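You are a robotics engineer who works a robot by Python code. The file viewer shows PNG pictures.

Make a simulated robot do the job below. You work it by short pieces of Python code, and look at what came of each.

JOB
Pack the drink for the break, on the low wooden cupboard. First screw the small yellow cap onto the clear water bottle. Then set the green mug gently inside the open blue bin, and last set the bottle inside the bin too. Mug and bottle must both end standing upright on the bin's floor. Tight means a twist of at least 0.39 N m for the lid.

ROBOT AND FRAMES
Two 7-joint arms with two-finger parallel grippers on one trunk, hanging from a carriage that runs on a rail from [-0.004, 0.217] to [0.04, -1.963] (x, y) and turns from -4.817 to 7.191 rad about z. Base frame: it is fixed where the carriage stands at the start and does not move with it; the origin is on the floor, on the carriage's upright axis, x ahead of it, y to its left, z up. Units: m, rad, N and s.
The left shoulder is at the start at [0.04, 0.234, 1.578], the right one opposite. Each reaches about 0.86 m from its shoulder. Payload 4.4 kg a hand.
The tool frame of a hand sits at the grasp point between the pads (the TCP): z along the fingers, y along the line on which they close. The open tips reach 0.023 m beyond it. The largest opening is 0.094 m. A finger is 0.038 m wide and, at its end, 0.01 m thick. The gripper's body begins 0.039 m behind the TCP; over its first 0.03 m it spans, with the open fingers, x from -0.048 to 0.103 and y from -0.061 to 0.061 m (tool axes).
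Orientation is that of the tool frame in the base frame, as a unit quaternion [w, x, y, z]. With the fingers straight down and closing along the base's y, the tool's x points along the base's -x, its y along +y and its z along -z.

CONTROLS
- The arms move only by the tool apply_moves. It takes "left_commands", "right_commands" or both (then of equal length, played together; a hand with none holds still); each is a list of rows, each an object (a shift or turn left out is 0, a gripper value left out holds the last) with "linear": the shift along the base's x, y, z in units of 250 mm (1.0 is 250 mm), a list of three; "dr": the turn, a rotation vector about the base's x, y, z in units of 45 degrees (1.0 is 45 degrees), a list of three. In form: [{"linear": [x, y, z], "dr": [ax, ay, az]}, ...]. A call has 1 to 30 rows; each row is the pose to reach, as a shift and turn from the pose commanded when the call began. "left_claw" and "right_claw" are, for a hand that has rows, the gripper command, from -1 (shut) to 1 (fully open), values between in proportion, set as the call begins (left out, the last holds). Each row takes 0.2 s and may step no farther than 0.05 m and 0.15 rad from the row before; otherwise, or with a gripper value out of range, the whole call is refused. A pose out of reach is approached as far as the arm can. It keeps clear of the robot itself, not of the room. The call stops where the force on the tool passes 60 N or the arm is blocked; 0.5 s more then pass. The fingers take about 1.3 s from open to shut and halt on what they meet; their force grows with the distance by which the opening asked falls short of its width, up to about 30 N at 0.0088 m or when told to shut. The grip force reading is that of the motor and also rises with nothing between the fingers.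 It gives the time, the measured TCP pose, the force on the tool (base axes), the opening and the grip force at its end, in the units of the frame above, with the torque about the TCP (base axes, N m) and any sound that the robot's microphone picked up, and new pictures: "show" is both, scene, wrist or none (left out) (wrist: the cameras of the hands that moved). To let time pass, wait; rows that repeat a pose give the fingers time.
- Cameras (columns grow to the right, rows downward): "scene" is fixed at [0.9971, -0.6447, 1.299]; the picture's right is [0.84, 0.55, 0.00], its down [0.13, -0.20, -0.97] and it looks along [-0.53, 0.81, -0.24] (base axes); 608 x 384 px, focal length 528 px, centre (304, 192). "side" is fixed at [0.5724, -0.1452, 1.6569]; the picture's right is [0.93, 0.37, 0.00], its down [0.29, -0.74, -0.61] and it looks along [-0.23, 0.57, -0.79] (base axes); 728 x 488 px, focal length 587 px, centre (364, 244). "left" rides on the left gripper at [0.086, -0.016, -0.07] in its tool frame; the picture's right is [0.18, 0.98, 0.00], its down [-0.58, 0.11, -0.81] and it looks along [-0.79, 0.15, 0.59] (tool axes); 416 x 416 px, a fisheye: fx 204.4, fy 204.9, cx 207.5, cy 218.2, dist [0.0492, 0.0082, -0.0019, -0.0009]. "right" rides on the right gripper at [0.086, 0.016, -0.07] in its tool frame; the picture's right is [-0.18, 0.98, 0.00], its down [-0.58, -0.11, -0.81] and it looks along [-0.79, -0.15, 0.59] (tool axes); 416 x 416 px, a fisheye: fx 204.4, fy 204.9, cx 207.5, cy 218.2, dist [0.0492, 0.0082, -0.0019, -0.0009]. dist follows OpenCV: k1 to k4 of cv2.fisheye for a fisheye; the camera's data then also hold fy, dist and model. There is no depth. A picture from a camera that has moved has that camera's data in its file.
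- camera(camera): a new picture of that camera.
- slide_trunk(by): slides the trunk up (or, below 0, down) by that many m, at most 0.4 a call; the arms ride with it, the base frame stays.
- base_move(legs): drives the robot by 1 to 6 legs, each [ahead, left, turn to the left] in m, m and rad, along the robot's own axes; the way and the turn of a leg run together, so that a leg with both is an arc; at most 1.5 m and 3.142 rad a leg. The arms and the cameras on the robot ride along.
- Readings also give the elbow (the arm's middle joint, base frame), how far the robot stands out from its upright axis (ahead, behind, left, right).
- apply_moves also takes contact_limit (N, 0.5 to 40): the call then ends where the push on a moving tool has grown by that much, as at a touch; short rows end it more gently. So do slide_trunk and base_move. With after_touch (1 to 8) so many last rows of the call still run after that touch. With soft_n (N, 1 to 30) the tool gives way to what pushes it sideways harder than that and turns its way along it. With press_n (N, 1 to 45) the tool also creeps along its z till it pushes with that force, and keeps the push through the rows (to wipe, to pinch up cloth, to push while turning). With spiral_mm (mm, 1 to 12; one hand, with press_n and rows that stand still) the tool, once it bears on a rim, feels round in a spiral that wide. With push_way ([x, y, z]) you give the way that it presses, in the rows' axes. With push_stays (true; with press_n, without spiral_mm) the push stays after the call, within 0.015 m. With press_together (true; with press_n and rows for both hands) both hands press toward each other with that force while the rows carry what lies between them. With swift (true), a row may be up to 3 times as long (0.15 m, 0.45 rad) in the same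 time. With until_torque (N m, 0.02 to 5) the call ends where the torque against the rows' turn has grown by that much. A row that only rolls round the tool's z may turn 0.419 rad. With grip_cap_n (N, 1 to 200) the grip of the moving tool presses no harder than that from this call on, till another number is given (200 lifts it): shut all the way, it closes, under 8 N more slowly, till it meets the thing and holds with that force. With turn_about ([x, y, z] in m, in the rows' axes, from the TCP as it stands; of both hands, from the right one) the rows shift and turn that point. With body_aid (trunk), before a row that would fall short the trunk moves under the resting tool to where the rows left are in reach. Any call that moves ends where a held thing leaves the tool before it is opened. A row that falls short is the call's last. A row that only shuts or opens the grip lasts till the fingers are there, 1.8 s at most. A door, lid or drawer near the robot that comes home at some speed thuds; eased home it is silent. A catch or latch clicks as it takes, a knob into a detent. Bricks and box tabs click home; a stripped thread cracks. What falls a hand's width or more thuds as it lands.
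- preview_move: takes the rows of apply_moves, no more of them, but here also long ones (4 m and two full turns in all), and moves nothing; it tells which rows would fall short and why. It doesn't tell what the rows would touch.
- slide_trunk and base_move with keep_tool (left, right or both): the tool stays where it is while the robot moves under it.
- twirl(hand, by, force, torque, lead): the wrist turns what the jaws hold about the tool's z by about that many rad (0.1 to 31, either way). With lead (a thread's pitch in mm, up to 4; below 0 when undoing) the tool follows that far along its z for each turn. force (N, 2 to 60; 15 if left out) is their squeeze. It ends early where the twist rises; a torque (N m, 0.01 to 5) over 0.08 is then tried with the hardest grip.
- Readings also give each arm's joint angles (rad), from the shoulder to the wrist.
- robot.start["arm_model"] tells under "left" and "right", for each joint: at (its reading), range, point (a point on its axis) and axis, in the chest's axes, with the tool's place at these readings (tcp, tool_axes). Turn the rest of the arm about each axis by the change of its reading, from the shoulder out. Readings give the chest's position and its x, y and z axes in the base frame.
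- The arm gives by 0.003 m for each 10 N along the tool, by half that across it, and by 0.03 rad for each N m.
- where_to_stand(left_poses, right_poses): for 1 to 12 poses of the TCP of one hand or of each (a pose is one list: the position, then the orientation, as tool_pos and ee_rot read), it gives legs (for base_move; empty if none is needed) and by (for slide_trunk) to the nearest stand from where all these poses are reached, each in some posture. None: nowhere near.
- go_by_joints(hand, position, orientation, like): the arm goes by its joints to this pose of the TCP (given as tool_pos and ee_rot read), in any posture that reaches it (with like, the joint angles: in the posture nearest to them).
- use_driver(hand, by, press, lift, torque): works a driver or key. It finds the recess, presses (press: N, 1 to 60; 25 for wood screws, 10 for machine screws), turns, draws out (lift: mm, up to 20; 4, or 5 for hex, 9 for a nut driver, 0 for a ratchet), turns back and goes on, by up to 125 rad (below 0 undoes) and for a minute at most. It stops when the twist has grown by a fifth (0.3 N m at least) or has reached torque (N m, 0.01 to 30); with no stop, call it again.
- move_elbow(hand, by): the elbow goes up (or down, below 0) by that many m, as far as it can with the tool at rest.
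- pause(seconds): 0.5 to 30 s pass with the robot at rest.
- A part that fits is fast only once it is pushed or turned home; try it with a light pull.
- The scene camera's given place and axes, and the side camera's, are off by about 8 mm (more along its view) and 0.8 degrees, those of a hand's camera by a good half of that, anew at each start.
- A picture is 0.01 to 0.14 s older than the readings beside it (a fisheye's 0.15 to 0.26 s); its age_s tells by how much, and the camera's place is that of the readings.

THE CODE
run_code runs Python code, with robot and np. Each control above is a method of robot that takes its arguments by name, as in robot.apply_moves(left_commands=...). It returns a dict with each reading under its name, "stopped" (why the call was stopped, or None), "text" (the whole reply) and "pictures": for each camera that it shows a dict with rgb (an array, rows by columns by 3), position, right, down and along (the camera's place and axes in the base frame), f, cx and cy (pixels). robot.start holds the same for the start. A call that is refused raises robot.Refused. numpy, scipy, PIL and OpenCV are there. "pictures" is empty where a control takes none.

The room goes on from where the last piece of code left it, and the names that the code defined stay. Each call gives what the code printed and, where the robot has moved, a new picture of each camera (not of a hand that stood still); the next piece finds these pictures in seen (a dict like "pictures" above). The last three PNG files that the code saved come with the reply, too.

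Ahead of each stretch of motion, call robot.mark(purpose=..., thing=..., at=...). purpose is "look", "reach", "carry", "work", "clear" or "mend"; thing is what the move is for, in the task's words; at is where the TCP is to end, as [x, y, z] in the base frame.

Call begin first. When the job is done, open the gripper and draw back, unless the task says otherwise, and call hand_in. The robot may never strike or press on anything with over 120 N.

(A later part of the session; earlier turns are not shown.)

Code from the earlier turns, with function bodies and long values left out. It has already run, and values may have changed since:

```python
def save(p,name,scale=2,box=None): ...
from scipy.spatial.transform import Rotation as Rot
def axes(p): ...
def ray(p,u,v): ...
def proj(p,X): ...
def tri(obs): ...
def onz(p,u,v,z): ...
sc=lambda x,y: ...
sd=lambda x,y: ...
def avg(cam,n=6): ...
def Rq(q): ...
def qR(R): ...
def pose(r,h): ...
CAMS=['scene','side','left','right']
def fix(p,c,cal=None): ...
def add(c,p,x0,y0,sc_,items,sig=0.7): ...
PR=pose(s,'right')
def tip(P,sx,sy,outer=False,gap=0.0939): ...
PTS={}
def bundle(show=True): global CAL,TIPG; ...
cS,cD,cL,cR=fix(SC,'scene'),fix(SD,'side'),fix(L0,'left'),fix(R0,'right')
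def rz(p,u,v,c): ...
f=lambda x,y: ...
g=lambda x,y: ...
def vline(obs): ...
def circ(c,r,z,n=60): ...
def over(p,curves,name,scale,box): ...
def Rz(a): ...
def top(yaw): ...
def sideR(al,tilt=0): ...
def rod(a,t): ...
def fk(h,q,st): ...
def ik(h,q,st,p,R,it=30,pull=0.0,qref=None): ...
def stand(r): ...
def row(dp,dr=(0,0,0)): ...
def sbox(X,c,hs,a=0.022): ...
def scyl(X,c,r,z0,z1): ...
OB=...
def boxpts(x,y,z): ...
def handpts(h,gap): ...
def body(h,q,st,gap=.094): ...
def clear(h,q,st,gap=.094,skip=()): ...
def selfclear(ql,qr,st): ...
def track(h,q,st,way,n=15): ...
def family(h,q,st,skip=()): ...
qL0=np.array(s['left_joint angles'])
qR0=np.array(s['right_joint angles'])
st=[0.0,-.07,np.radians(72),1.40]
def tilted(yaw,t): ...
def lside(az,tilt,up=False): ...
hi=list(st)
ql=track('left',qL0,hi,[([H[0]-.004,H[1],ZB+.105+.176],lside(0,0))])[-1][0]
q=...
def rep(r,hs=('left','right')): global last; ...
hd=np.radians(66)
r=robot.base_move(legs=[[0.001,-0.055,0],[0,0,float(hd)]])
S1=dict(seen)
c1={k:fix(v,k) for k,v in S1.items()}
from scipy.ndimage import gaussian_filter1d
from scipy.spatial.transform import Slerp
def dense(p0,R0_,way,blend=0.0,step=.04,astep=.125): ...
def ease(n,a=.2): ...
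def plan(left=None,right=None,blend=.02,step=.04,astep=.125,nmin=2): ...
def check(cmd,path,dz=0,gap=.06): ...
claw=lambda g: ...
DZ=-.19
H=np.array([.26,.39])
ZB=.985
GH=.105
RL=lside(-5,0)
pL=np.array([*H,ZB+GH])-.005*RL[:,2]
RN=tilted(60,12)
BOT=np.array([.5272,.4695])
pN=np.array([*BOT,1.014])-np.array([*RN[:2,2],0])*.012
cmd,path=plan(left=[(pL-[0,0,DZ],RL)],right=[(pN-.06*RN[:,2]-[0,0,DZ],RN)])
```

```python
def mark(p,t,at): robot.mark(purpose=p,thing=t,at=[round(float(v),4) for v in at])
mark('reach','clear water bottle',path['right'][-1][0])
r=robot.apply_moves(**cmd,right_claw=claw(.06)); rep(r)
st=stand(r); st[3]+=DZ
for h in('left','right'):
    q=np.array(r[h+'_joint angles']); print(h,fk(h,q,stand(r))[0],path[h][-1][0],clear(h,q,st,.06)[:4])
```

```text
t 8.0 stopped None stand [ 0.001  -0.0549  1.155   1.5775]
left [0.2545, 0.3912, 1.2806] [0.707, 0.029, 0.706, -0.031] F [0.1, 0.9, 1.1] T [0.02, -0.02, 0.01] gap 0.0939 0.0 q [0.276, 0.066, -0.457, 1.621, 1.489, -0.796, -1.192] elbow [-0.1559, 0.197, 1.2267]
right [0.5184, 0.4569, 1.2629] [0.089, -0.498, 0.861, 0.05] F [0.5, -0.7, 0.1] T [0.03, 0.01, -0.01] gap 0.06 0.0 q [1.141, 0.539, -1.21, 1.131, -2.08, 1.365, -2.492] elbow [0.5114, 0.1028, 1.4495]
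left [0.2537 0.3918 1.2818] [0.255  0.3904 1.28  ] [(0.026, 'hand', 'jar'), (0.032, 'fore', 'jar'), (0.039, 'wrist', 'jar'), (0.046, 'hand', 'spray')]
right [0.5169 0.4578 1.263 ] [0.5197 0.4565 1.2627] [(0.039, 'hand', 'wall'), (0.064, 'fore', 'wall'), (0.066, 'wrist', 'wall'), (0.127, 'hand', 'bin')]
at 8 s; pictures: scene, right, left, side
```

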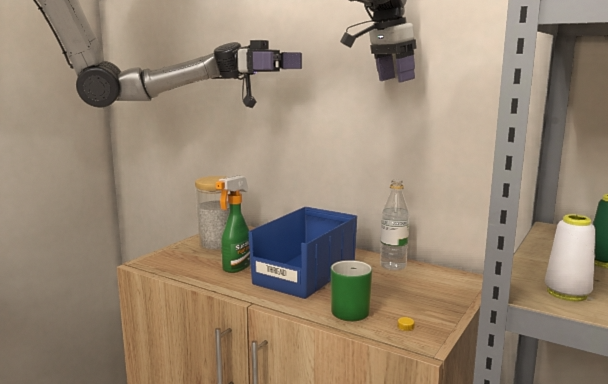

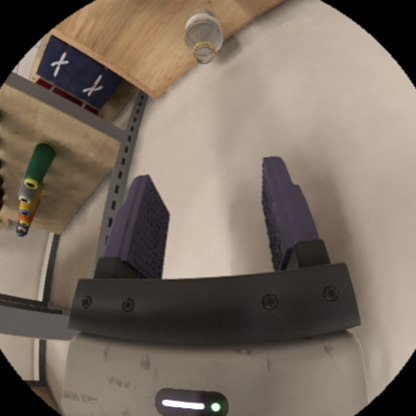

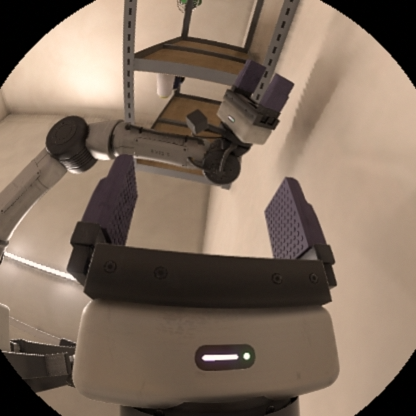

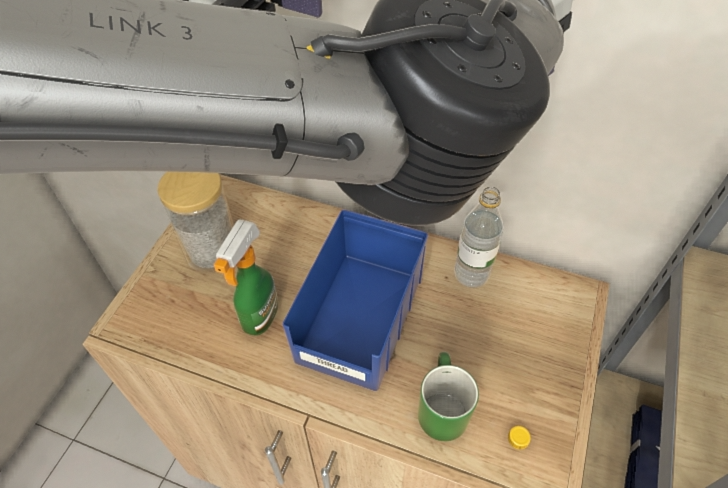

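```python
S2={k:avg(k,4) for k in('scene','right','left')}; r2=last
mark('reach','clear water bottle',pose(last,'right')[0]+[0,0,DZ])
r=robot.slide_trunk(by=DZ); rep(r)
import time; time.sleep(.3)
S3={k:avg(k,4) for k in CAMS}; r3=last
cur=[circ(BOT,.016,.999),circ(BOT,.0125,1.012)]
over(fix(S2['right'],'right'),cur,'a.png',10,(170,0,240,80))
uv=proj(fix(S3['right'],'right'),[*BOT,1.0]).astype(int); print(uv)
over(fix(S3['right'],'right'),cur,'b.png',8,(uv[0]-55,uv[1]-65,uv[0]+55,uv[1]+45))
```

```text
t 10.9 stopped None stand [ 0.0015 -0.0558  1.155   1.3876]
left [0.2542, 0.3907, 1.0917] [0.707, 0.029, 0.706, -0.031] F [0.7, 0.1, 0.5] T [0.01, 0.01, -0.01] gap 0.0939 0.1 q [0.276, 0.07, -0.461, 1.623, 1.489, -0.792, -1.189] elbow [-0.1586, 0.2004, 1.0341]
right [0.5189, 0.4563, 1.0731] [0.089, -0.499, 0.861, 0.05] F [0.7, 0.5, 0.6] T [-0.02, 0.0, 0.01] gap 0.06 0.0 q [1.129, 0.538, -1.187, 1.133, -2.096, 1.375, -2.496] elbow [0.5091, 0.1018, 1.2556]
[207 137]
at 11 s; pictures: scene, right, left, side, a.png, b.png
```

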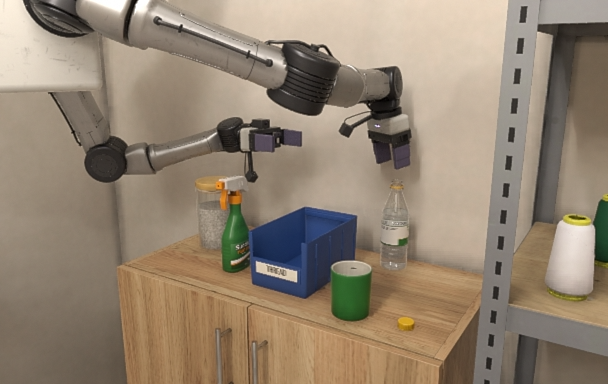

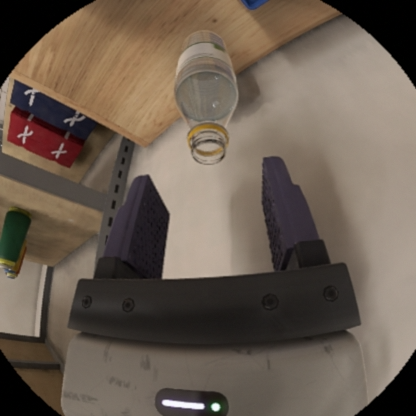

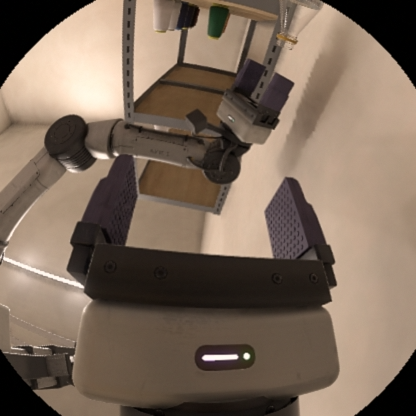

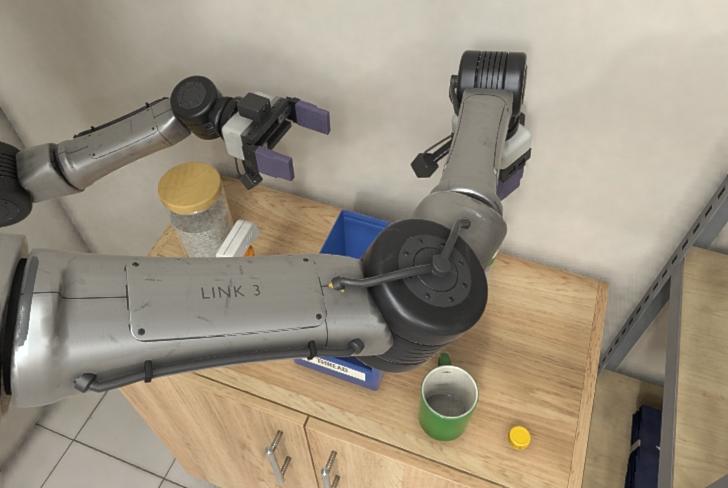

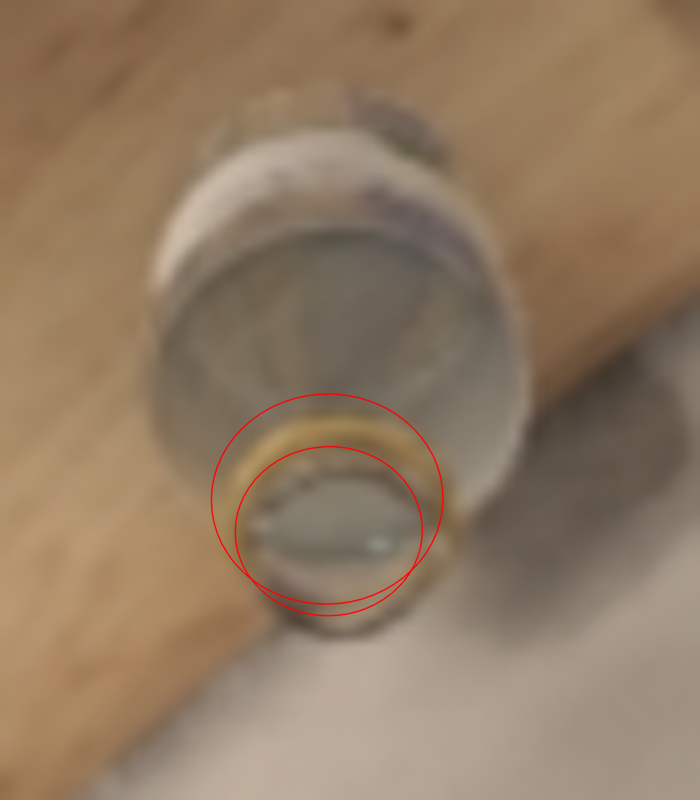

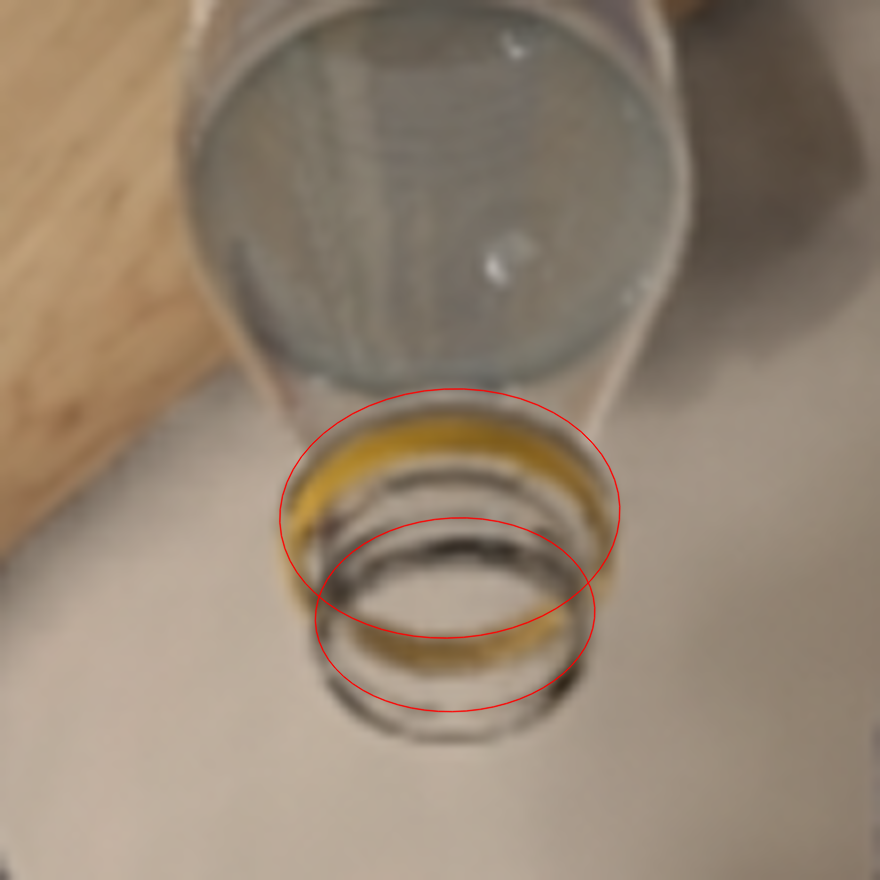

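```python
save(S3['scene'],'a.png',7,(260,110,430,210)); save(S3['side'],'b.png',8,(230,85,350,195)); save(S3['left'],'c.png',8,(215,0,325,110))
```

```text
at 11 s; pictures: a.png, b.png, c.png
```

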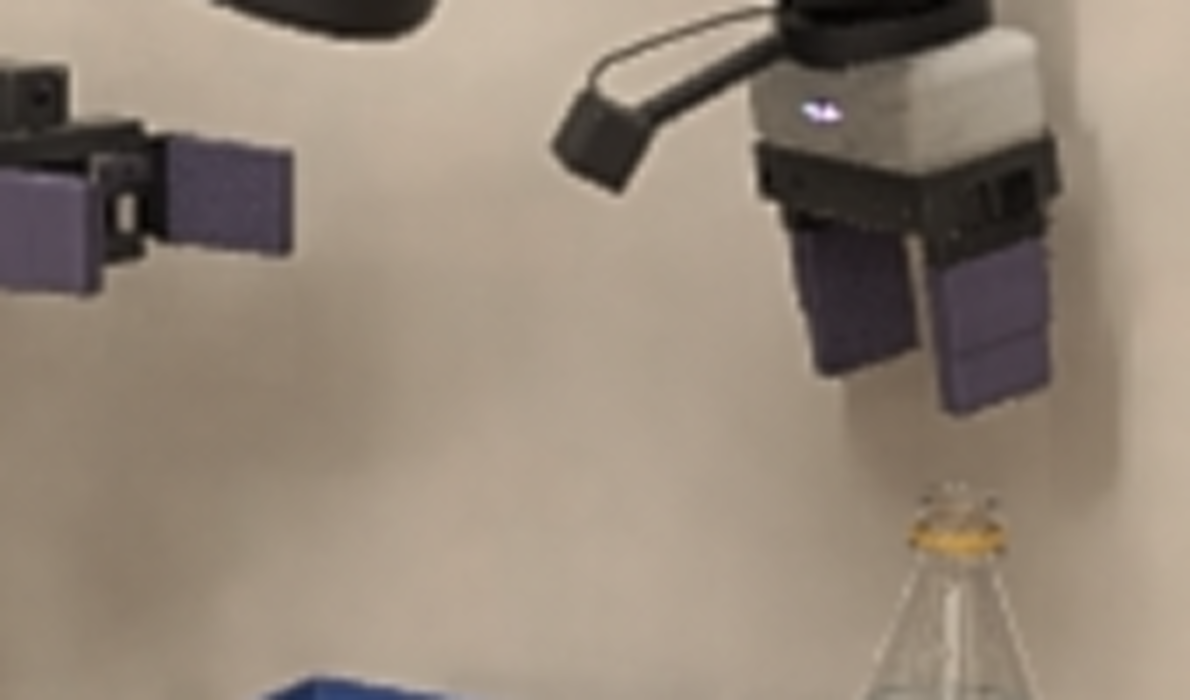

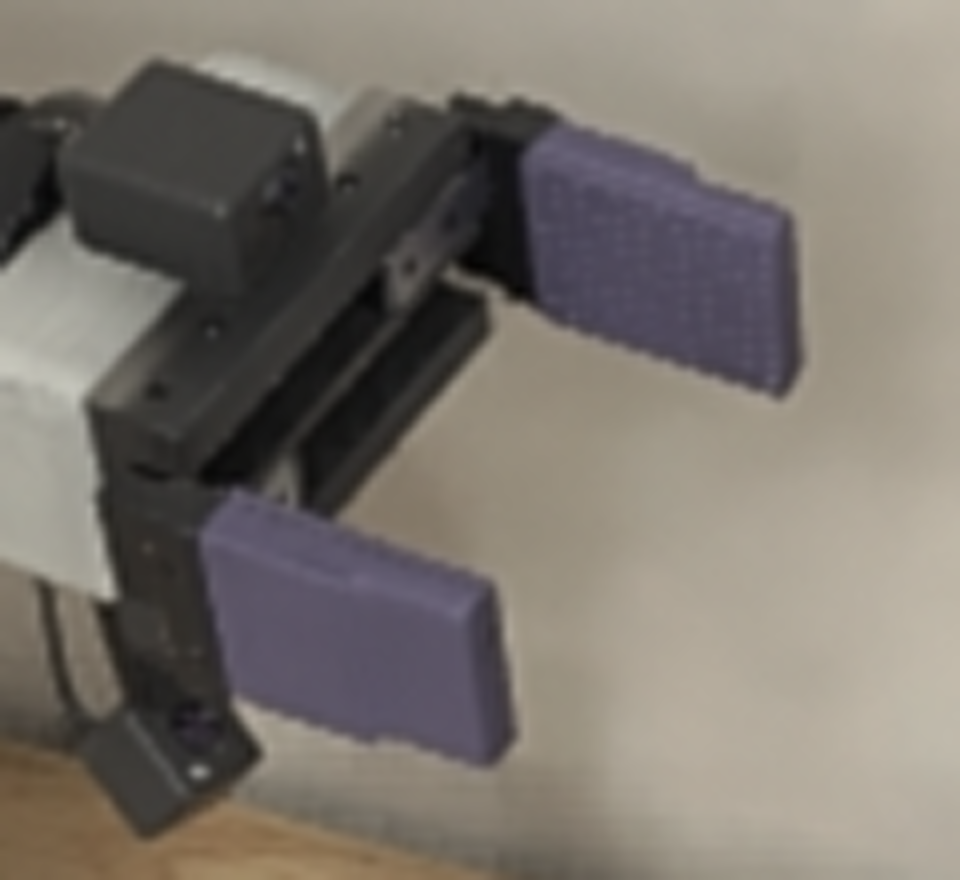

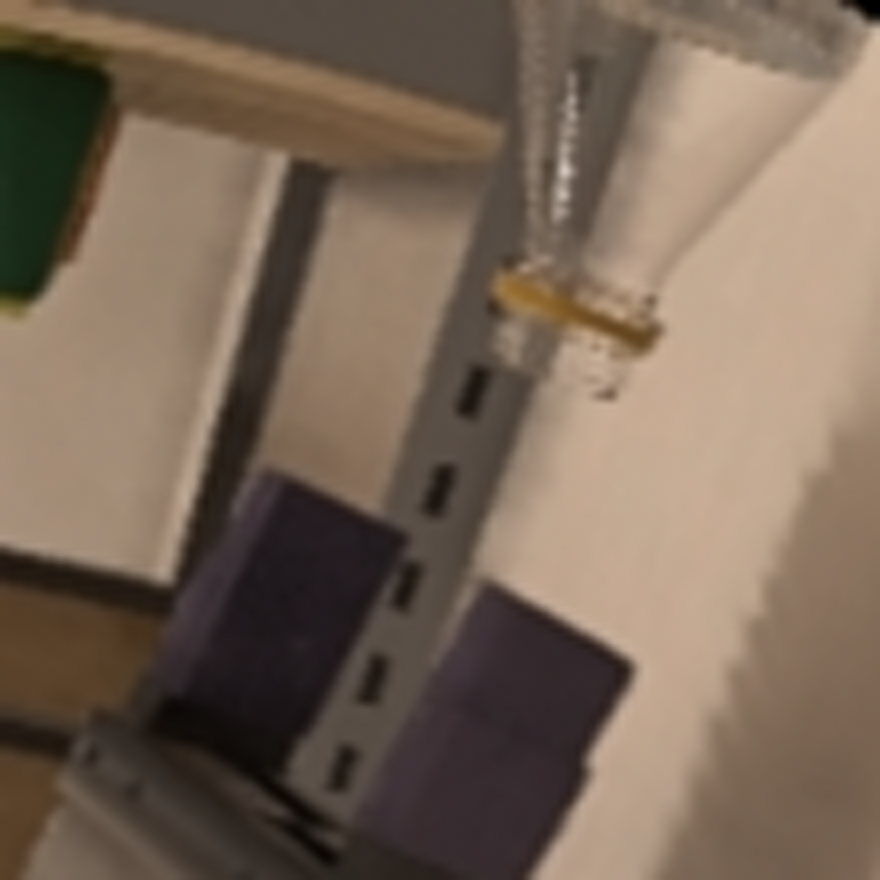

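```python
PL3=pose(r3,'left');PR3=pose(r3,'right')
add('scene',S3['scene'],260,110,7,[(tip(PL3,-1,1),(287,152)),(tip(PL3,1,1),(286,256)),(tip(PL3,-1,-1,1),(88,178)),(tip(PL3,1,-1,1),(90,296)),
 (tip(PR3,1,1,0,.06),(830,379)),(tip(PR3,-1,1,0,.06),(919,347)),(tip(PR3,1,-1,1,.06),(960,417)),(tip(PR3,-1,-1,1,.06),(1051,383))])
add('side',S3['side'],230,85,8,[(tip(PL3,-1,1),(775,232)),(tip(PL3,1,1),(781,401)),(tip(PL3,-1,-1),(495,582)),(tip(PL3,1,-1,1),(492,770)),(tip(PL3,1,-1),(519,740))])
add('left',S3['left'],215,0,8,[('ring',(577,312)),('neck',(553,378)),(tip(PR3,1,-1,0,.06),(272,468)),(tip(PR3,-1,-1,0,.06),(408,537)),(tip(PR3,1,1,1,.06),(483,578)),(tip(PR3,-1,1,1,.06),(636,664))])
def addcirc(c,p,x0,y0,k,name,xy,cen,rad,z):
    q=fix(p,c); uv=proj(q,circ(cen,rad,z,200)); off=proj(q,[*cen[:2],z])-(uv.max(0)+uv.min(0))/2
    add(c,p,x0,y0,k,[(name,np.array(xy)+off*k)])
addcirc('right',S2['right'],170,0,10,'ring',(341,521),BOT,.016,1.0);addcirc('right',S2['right'],170,0,10,'neck',(342,555),BOT,.0125,1.013)
add('right',S2['right'],170,0,10,[('knot',(397,22))])
addcirc('right',S3['right'],152,72,8,'ring',(450,546),BOT,.016,1.0);addcirc('right',S3['right'],152,72,8,'neck',(453,642),BOT,.0125,1.013)
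bundle()
```

```text
bFLt [0.3017 0.43   0.9224] [0.0011 0.0013 0.002 ]
bFRt [0.4475 0.4335 0.9228] [0.001  0.0014 0.0016]
bNLt [0.3067 0.1996 0.9221] [0.0012 0.0013 0.0016]
bNRb [0.4497 0.2058 0.7994] [0.0012 0.0015 0.0022]
bNRt [0.452  0.2027 0.9238] [0.0009 0.001  0.0015]
cap [0.6703 0.2144 0.8095] [0.0014 0.0015 0.0021]
door [0.3687 0.1174 0.7934] [0.0011 0.0012 0.0019]
knot [0.4889 0.4491 0.7984] [0.0012 0.0019 0.0033]
mug [0.5571 0.2034 0.8936] [0.0011 0.0013 0.0019]
neck [0.5285 0.4713 1.012 ] [0.0007 0.0007 0.0009]
ring [0.5288 0.4717 0.9989] [0.0007 0.0007 0.0009]
tFR [0.7599 0.548  0.7917] [0.0025 0.0053 0.0063]
tNL [-0.0283  0.1045  0.7933] [0.0039 0.0026 0.0042]
tNR [0.7682 0.1251 0.7952] [0.0021 0.0024 0.0025]
{'scene': array([ 0.0076,  0.0061, -0.0012, -0.0132, -0.0032, -0.0051]), 'side': array([-0.0003, -0.0031, -0.0014, -0.0067, -0.0015,  0.0007]), 'left': array([-0.0017, -0.002 , -0.0071, -0.0001,  0.0065,  0.0108]), 'right': array([-0.0014, -0.0066,  0.0079,  0.0013,  0.0016, -0.0038])} [0.0186 0.0229 0.0083]
rms 0.6171764247627785
side (-1, -1, False, 0.0939) [-0.0838 -1.8871]
left (1, 1, False, 0.0939) [-0.5896 -1.6536]
left (-1, 1, False, 0.0939) [-1.3149 -0.8471]
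right (-1, 1, False, 0.0939) [-0.8522  1.2712]
right door [1.4498 0.4348]
side (-1, 1, False, 0.0939) [-0.5091  1.8   ]
left (1, -1, 0, 0.06) [1.5435 0.4358]
left (1, 1, 1, 0.06) [3.3025 1.2567]
at 11 s; pictures: none, as the robot has not moved
```

```python
BOT=np.array([.5287,.4715])
pN=np.array([*BOT,.999])-.014*RN[:,2]
cmd,path=plan(right=[(pN,RN)],step=.018)
mark('reach','clear water bottle',pN)
r=robot.apply_moves(**cmd); rep(r,['right'])
assert not r['stopped'] and np.linalg.norm(r['right_force'])<4
r=robot.apply_moves(right_commands=[row([0,0,0])],right_claw=-1); rep(r,['right']); rG=r
```

```text
t 12.3 stopped None stand [ 0.0015 -0.0558  1.155   1.3876]
right [0.5275, 0.469, 1.0119] [0.091, -0.495, 0.863, 0.054] F [0.2, 0.2, -0.8] T [0.03, -0.03, 0.03] gap 0.06 0.0 q [1.086, 0.449, -1.21, 0.92, -2.11, 1.23, -2.578] elbow [0.4809, 0.1205, 1.2311]
t 13.2 stopped None stand [ 0.0015 -0.0558  1.155   1.3875]
right [0.5276, 0.4688, 1.0119] [0.091, -0.495, 0.863, 0.054] F [0.0, 0.5, 0.1] T [0.01, 0.04, 0.03] gap 0.0264 30.0 q [1.086, 0.45, -1.21, 0.922, -2.11, 1.23, -2.578] elbow [0.4819, 0.1188, 1.2365]
at 13 s; pictures: scene, right, side
```

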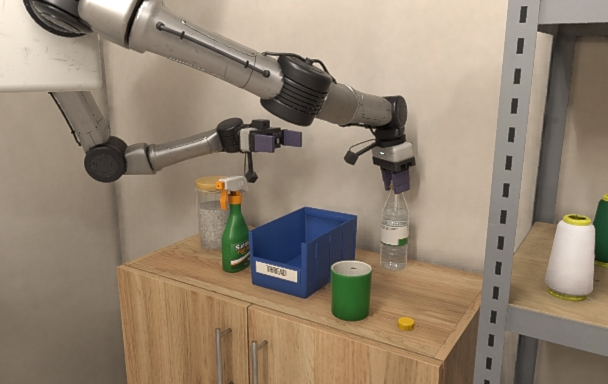

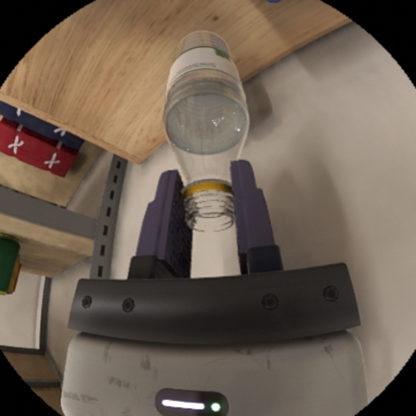

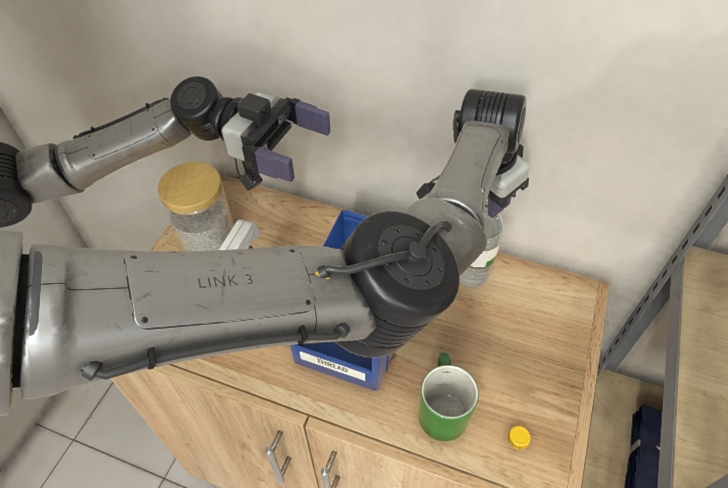

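```python
SG={k:avg(k,4) for k in('scene','right')}
pl,Rl=pose(last,'left'); pr,Rr=pose(last,'right'); OFF=pr[:2]-BOT
H=(pl+.005*Rl[:,2])[:2]; pre=H+.075*Rl[:2,2]; zc=pr[2]+.19
cmd,path=plan(right=[([pr[0],pr[1]-.025,pr[2]+.175],Rr),([*(pre+OFF+[.05,0]),zc],Rr),([*(pre+OFF),zc],Rr)],step=.028,blend=.018)
print(min(OB['bin'](circ(p[:2]-OFF,.033,p[2]-.217)).min() for p,R in path['right']))
check(cmd,path,gap=.027)
mark('carry','clear water bottle',[*(H+OFF),zc])
r=robot.apply_moves(**cmd); rep(r)
S4={k:avg(k,4) for k in CAMS}
def bottle_curves(c,zt): return [circ(c,.0316,zt-.205),circ(c,.0325,zt-.150),circ(c,.032,zt-.095),circ(c,.0155,zt-.013),circ(c,.0128,zt)]
p=pose(r,'right')[0]; cur=bottle_curves(p[:2]-OFF,p[2])
over(fix(S4['scene'],'scene'),cur,'a.png',6,(230,50,370,210)); over(fix(S4['left'],'left'),cur,'b.png',3,(60,0,360,300)); over(fix(S4['right'],'right'),cur,'c.png',4,(110,0,310,260))
```

```text
0.049321650729119926
rows 17 {'right': (0.029, 'hand', 'wall', 0)} self (0.072, 'hand', 'hand', 15)
right end q [ 1.21  0.55 -1.17  1.85 -2.03  1.78 -1.88] elbow [0.5172 0.1063 1.281 ] [(0.111, 'hand', 'wall'), (0.13, 'wrist', 'wall'), (0.137, 'fore', 'wall')]
every row is in reach
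t 17.2 stopped None stand [ 0.0014 -0.056   1.155   1.3872]
left [0.2542, 0.3907, 1.0919] [0.707, 0.028, 0.706, -0.031] F [-0.9, 0.4, 0.1] T [-0.01, 0.01, -0.03] gap 0.0939 0.1 q [0.276, 0.07, -0.459, 1.623, 1.489, -0.792, -1.189] elbow [-0.1586, 0.2004, 1.0341]
right [0.3324, 0.3827, 1.2036] [0.091, -0.495, 0.863, 0.054] F [0.4, -1.3, -5.1] T [-0.06, -0.01, -0.01] gap 0.0263 30.0 q [1.255, 0.564, -1.229, 1.848, -1.995, 1.742, -1.859] elbow [0.5199, 0.1067, 1.2954]
at 17 s; pictures: scene, right, side, a.png, b.png, c.png
```

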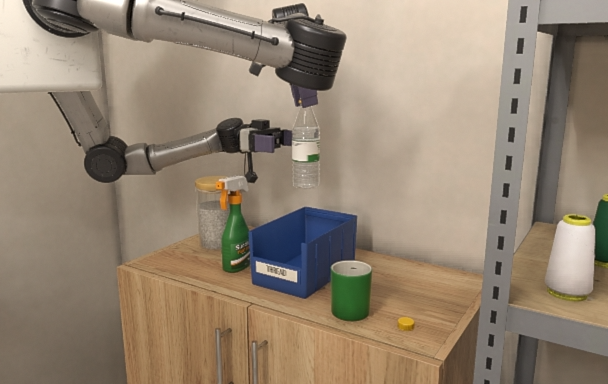

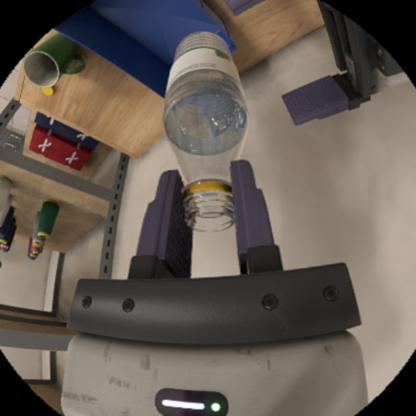

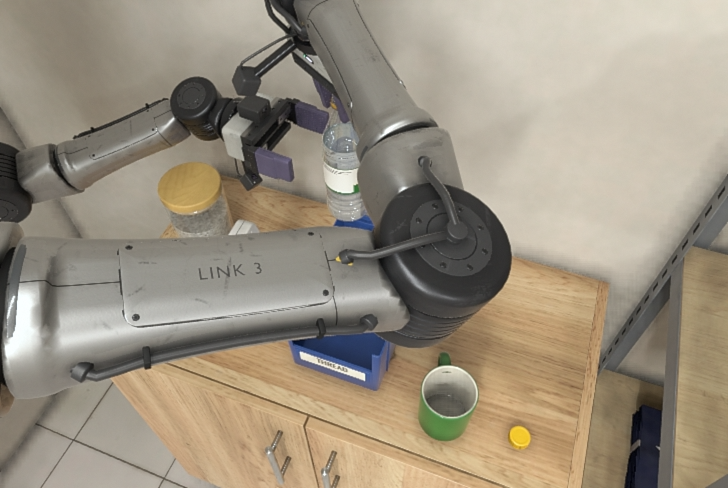

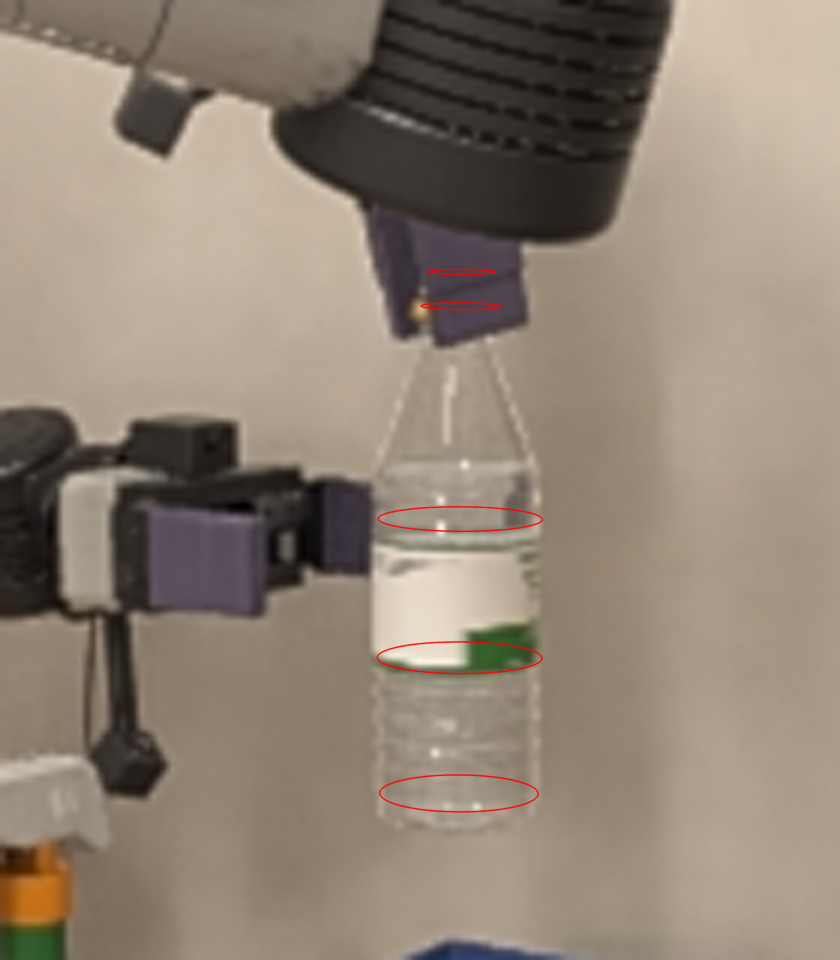

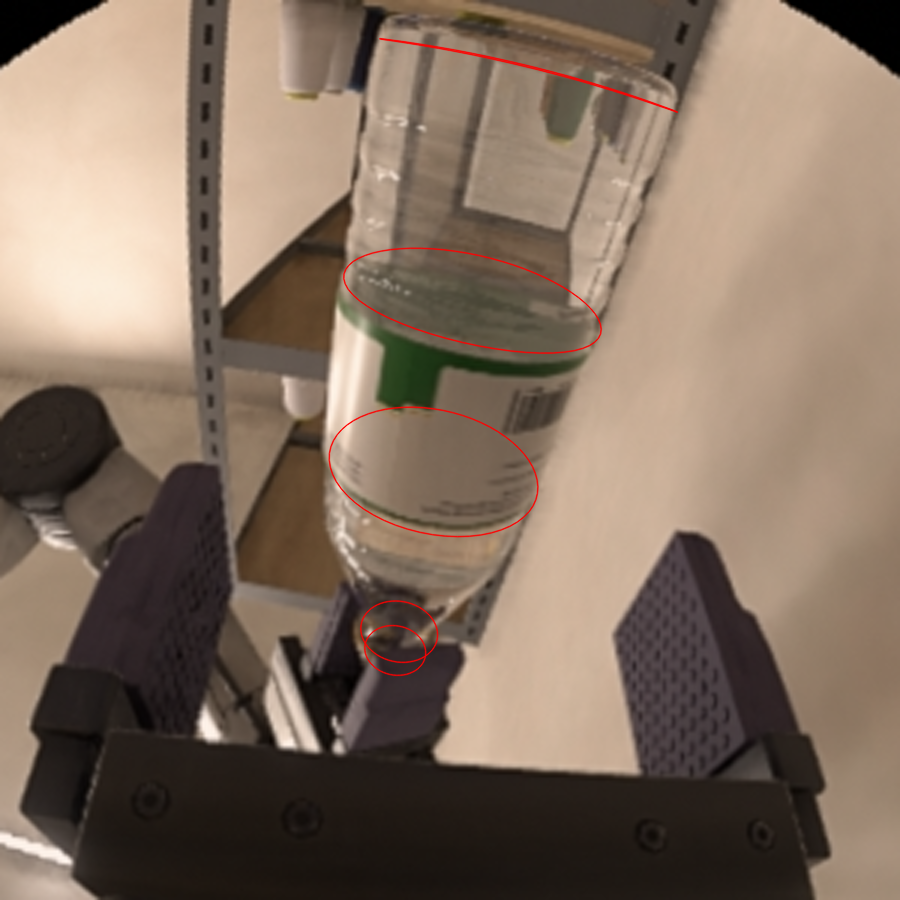

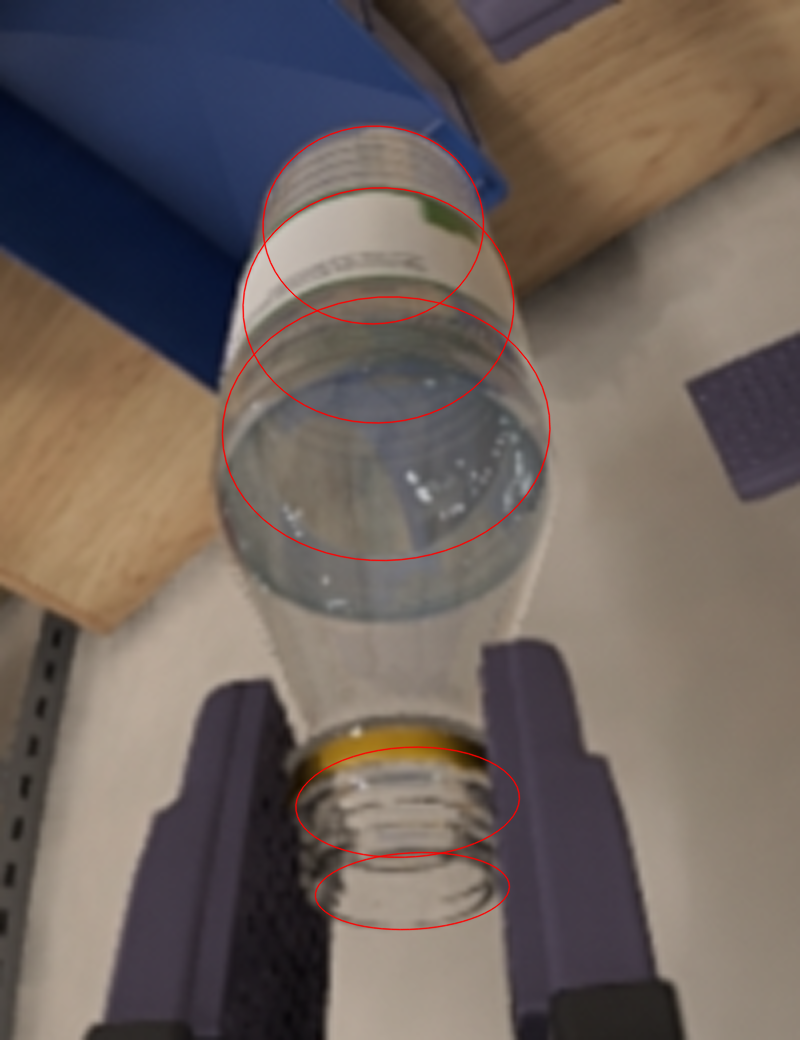

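```python
cmd,path=plan(right=[([*(H+OFF+[0,.0005]),zc],Rr)],step=.022)
r=robot.apply_moves(**cmd); rep(r)
assert not r['stopped'] and np.linalg.norm(r['left_force'])<3
mark('reach','clear water bottle',pl)
r=robot.apply_moves(left_commands=[row([0,0,0])],left_claw=-1); rep(r)
S5={k:avg(k,4) for k in CAMS}; r5=r
```

```text
t 18.8 stopped None stand [ 0.0014 -0.056   1.155   1.3878]
left [0.2542, 0.3907, 1.0918] [0.707, 0.029, 0.706, -0.032] F [0.5, 0.1, 0.1] T [-0.02, 0.01, 0.0] gap 0.0939 0.0 q [0.276, 0.07, -0.459, 1.621, 1.491, -0.792, -1.192] elbow [-0.1586, 0.2004, 1.0341]
right [0.2584, 0.3857, 1.2005] [0.091, -0.495, 0.863, 0.054] F [-0.4, 0.5, -3.6] T [0.01, 0.02, -0.01] gap 0.0263 30.2 q [1.3, 0.426, -1.321, 1.861, -1.988, 1.744, -1.688] elbow [0.4844, 0.1465, 1.3004]
t 20.2 stopped None stand [ 0.0013 -0.056   1.155   1.3878]
left [0.2544, 0.3913, 1.0901] [0.708, 0.035, 0.705, -0.03] F [-0.2, -4.2, -0.5] T [0.26, 0.05, 0.07] gap 0.0608 30.4 q [0.276, 0.068, -0.461, 1.618, 1.497, -0.796, -1.21] elbow [-0.1551, 0.2013, 1.035]
right [0.2578, 0.3866, 1.2002] [0.093, -0.493, 0.863, 0.056] F [-0.3, 3.2, -4.2] T [0.03, 0.02, -0.03] gap 0.025 29.9 q [1.3, 0.426, -1.321, 1.859, -1.99, 1.744, -1.688] elbow [0.4844, 0.1465, 1.3004]
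at 20 s; pictures: scene, right, left, side
```

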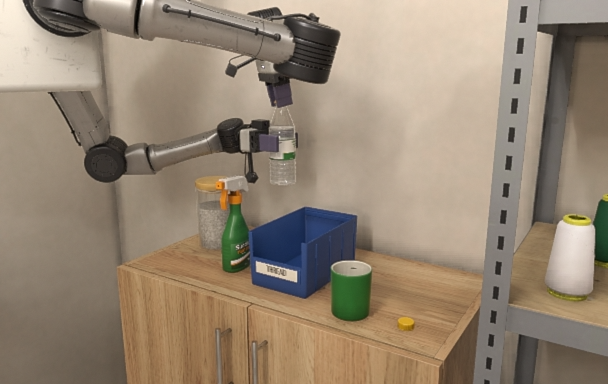

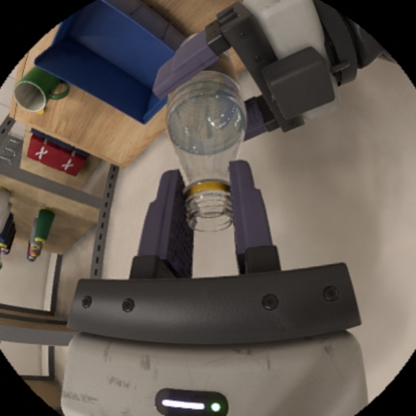

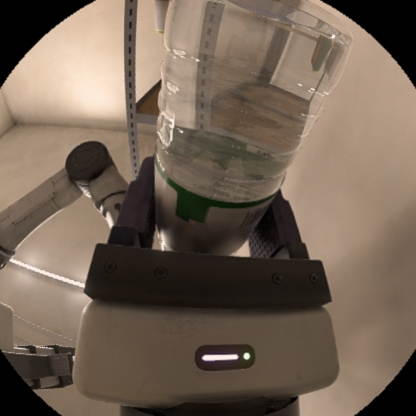

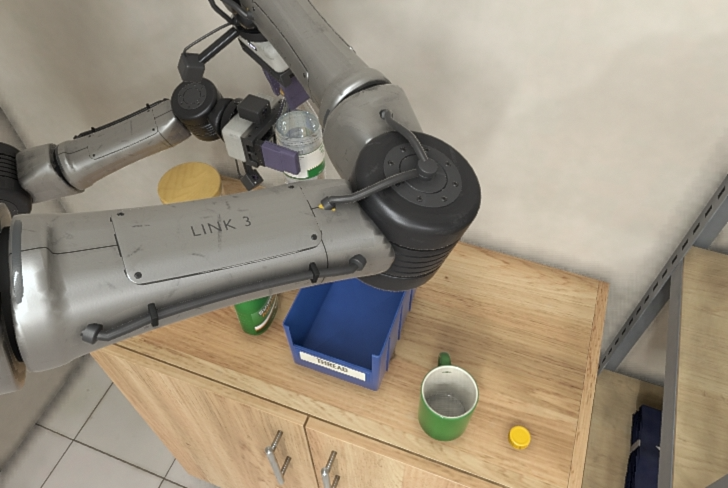

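```python
pr,Rr=pose(last,'right')
mark('clear','clear water bottle',pr+[0,0,.055])
r=robot.apply_moves(right_commands=[row([0,0,0])],right_claw=claw(.055)); rep(r)
assert r['left_finger_gap']>.055
S6={k:avg(k,3) for k in('right','left','scene')}; r6=r
RC=top(-32); CAP=PTS['cap'].copy()
cmd,path=plan(right=[(pr+[0,0,.06],Rr),(pr+[.08,-.04,.055],tilted(45,10)),([.64,.23,1.0],top(-28)),([CAP[0],CAP[1],.94],RC),([CAP[0],CAP[1],.875],RC)],blend=.015,step=.045)
print([ (p-pr).round(3) for p,R in path['right'][:8]])
check(cmd,path,gap=.055)
```

```text
t 22.0 stopped None stand [ 0.0014 -0.056   1.155   1.3878]
left [0.2549, 0.3914, 1.0906] [0.706, 0.031, 0.707, -0.033] F [0.4, -0.7, 0.3] T [0.01, 0.01, 0.0] gap 0.0604 30.1 q [0.278, 0.07, -0.461, 1.618, 1.492, -0.796, -1.194] elbow [-0.1551, 0.1999, 1.0382]
right [0.2582, 0.3861, 1.2007] [0.094, -0.495, 0.862, 0.054] F [-0.1, -0.5, 0.2] T [0.02, 0.01, -0.01] gap 0.0547 0.1 q [1.302, 0.428, -1.321, 1.862, -1.99, 1.744, -1.688] elbow [0.4863, 0.1459, 1.3006]
[array([ 0.   , -0.   ,  0.008]), array([ 0.   , -0.   ,  0.025]), array([ 0.003, -0.002,  0.05 ]), array([ 0.028, -0.014,  0.058]), array([ 0.065, -0.033,  0.055]), array([ 0.097, -0.047,  0.04 ]), array([ 0.126, -0.058,  0.016]), array([ 0.154, -0.069, -0.008])]
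rows 21 {'right': (0.028, 'hand', 'mug', 20)} self (0.042, 'hand', 'hand', 0)
right end q [ 0.75  0.84 -1.16  0.96 -1.87  1.08 -1.35] elbow [ 0.5485 -0.0426  1.1985] [(0.028, 'hand', 'mug'), (0.052, 'hand', 'table'), (0.079, 'wrist', 'shelf')]
every row is in reach
at 22 s; pictures: scene, right, left, side
```

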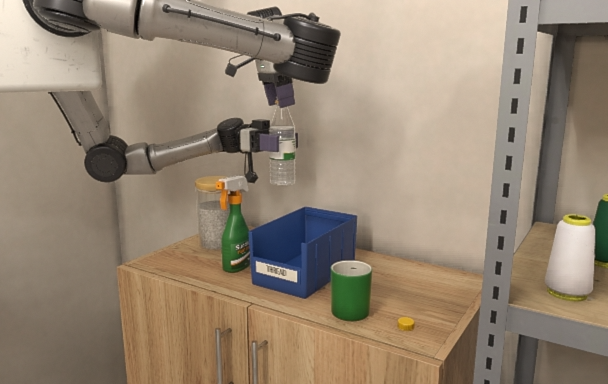

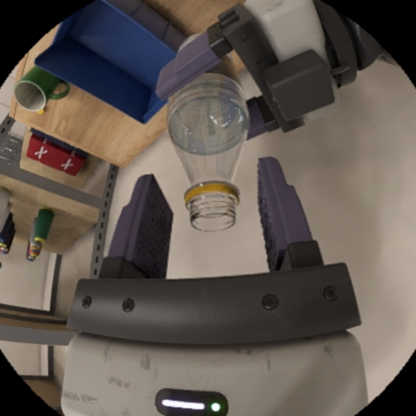

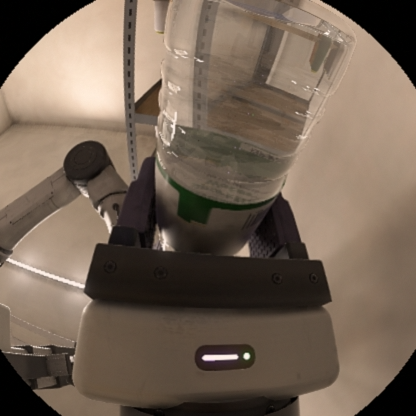

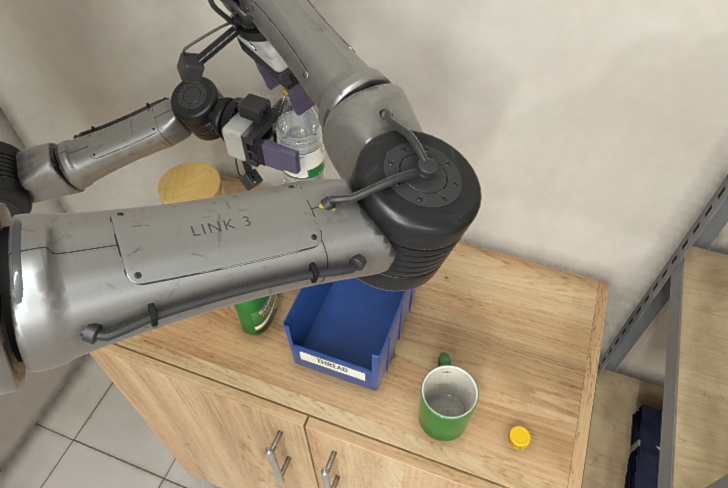

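```python
mark('reach','small yellow cap',[CAP[0],CAP[1],.821])
r=robot.apply_moves(**cmd); rep(r)
S7={k:avg(k,4) for k in CAMS}; r7=r
c=fix(S7['right'],'right'); uv=proj(c,CAP).astype(int); print(uv)
over(c,[circ(CAP,.0153,CAP[2]),circ(CAP,.0153,.796)],'a.png',10,(uv[0]-45,uv[1]-45,uv[0]+45,uv[1]+45))
save(S7['scene'],'b.png',8,(360,230,460,345)); save(S7['scene'],'c.png',8,(235,80,325,195))
```

```text
t 26.6 stopped None stand [ 0.0012 -0.0549  1.155   1.387 ]
left [0.2547, 0.3914, 1.0905] [0.706, 0.03, 0.707, -0.032] F [-0.2, -0.2, 0.1] T [-0.01, 0.03, 0.0] gap 0.0599 30.2 q [0.279, 0.07, -0.461, 1.62, 1.491, -0.796, -1.19] elbow [-0.1548, 0.2026, 1.0347]
right [0.6699, 0.2151, 0.8753] [-0.003, 0.275, 0.961, 0.001] F [-0.2, 0.5, 0.0] T [0.02, 0.0, 0.0] gap 0.0547 0.1 q [0.829, 0.859, -1.333, 0.955, -1.77, 1.025, -1.34] elbow [0.5547, -0.0346, 1.2129]
[206 149]
at 27 s; pictures: scene, right, side, a.png, b.png, c.png
```

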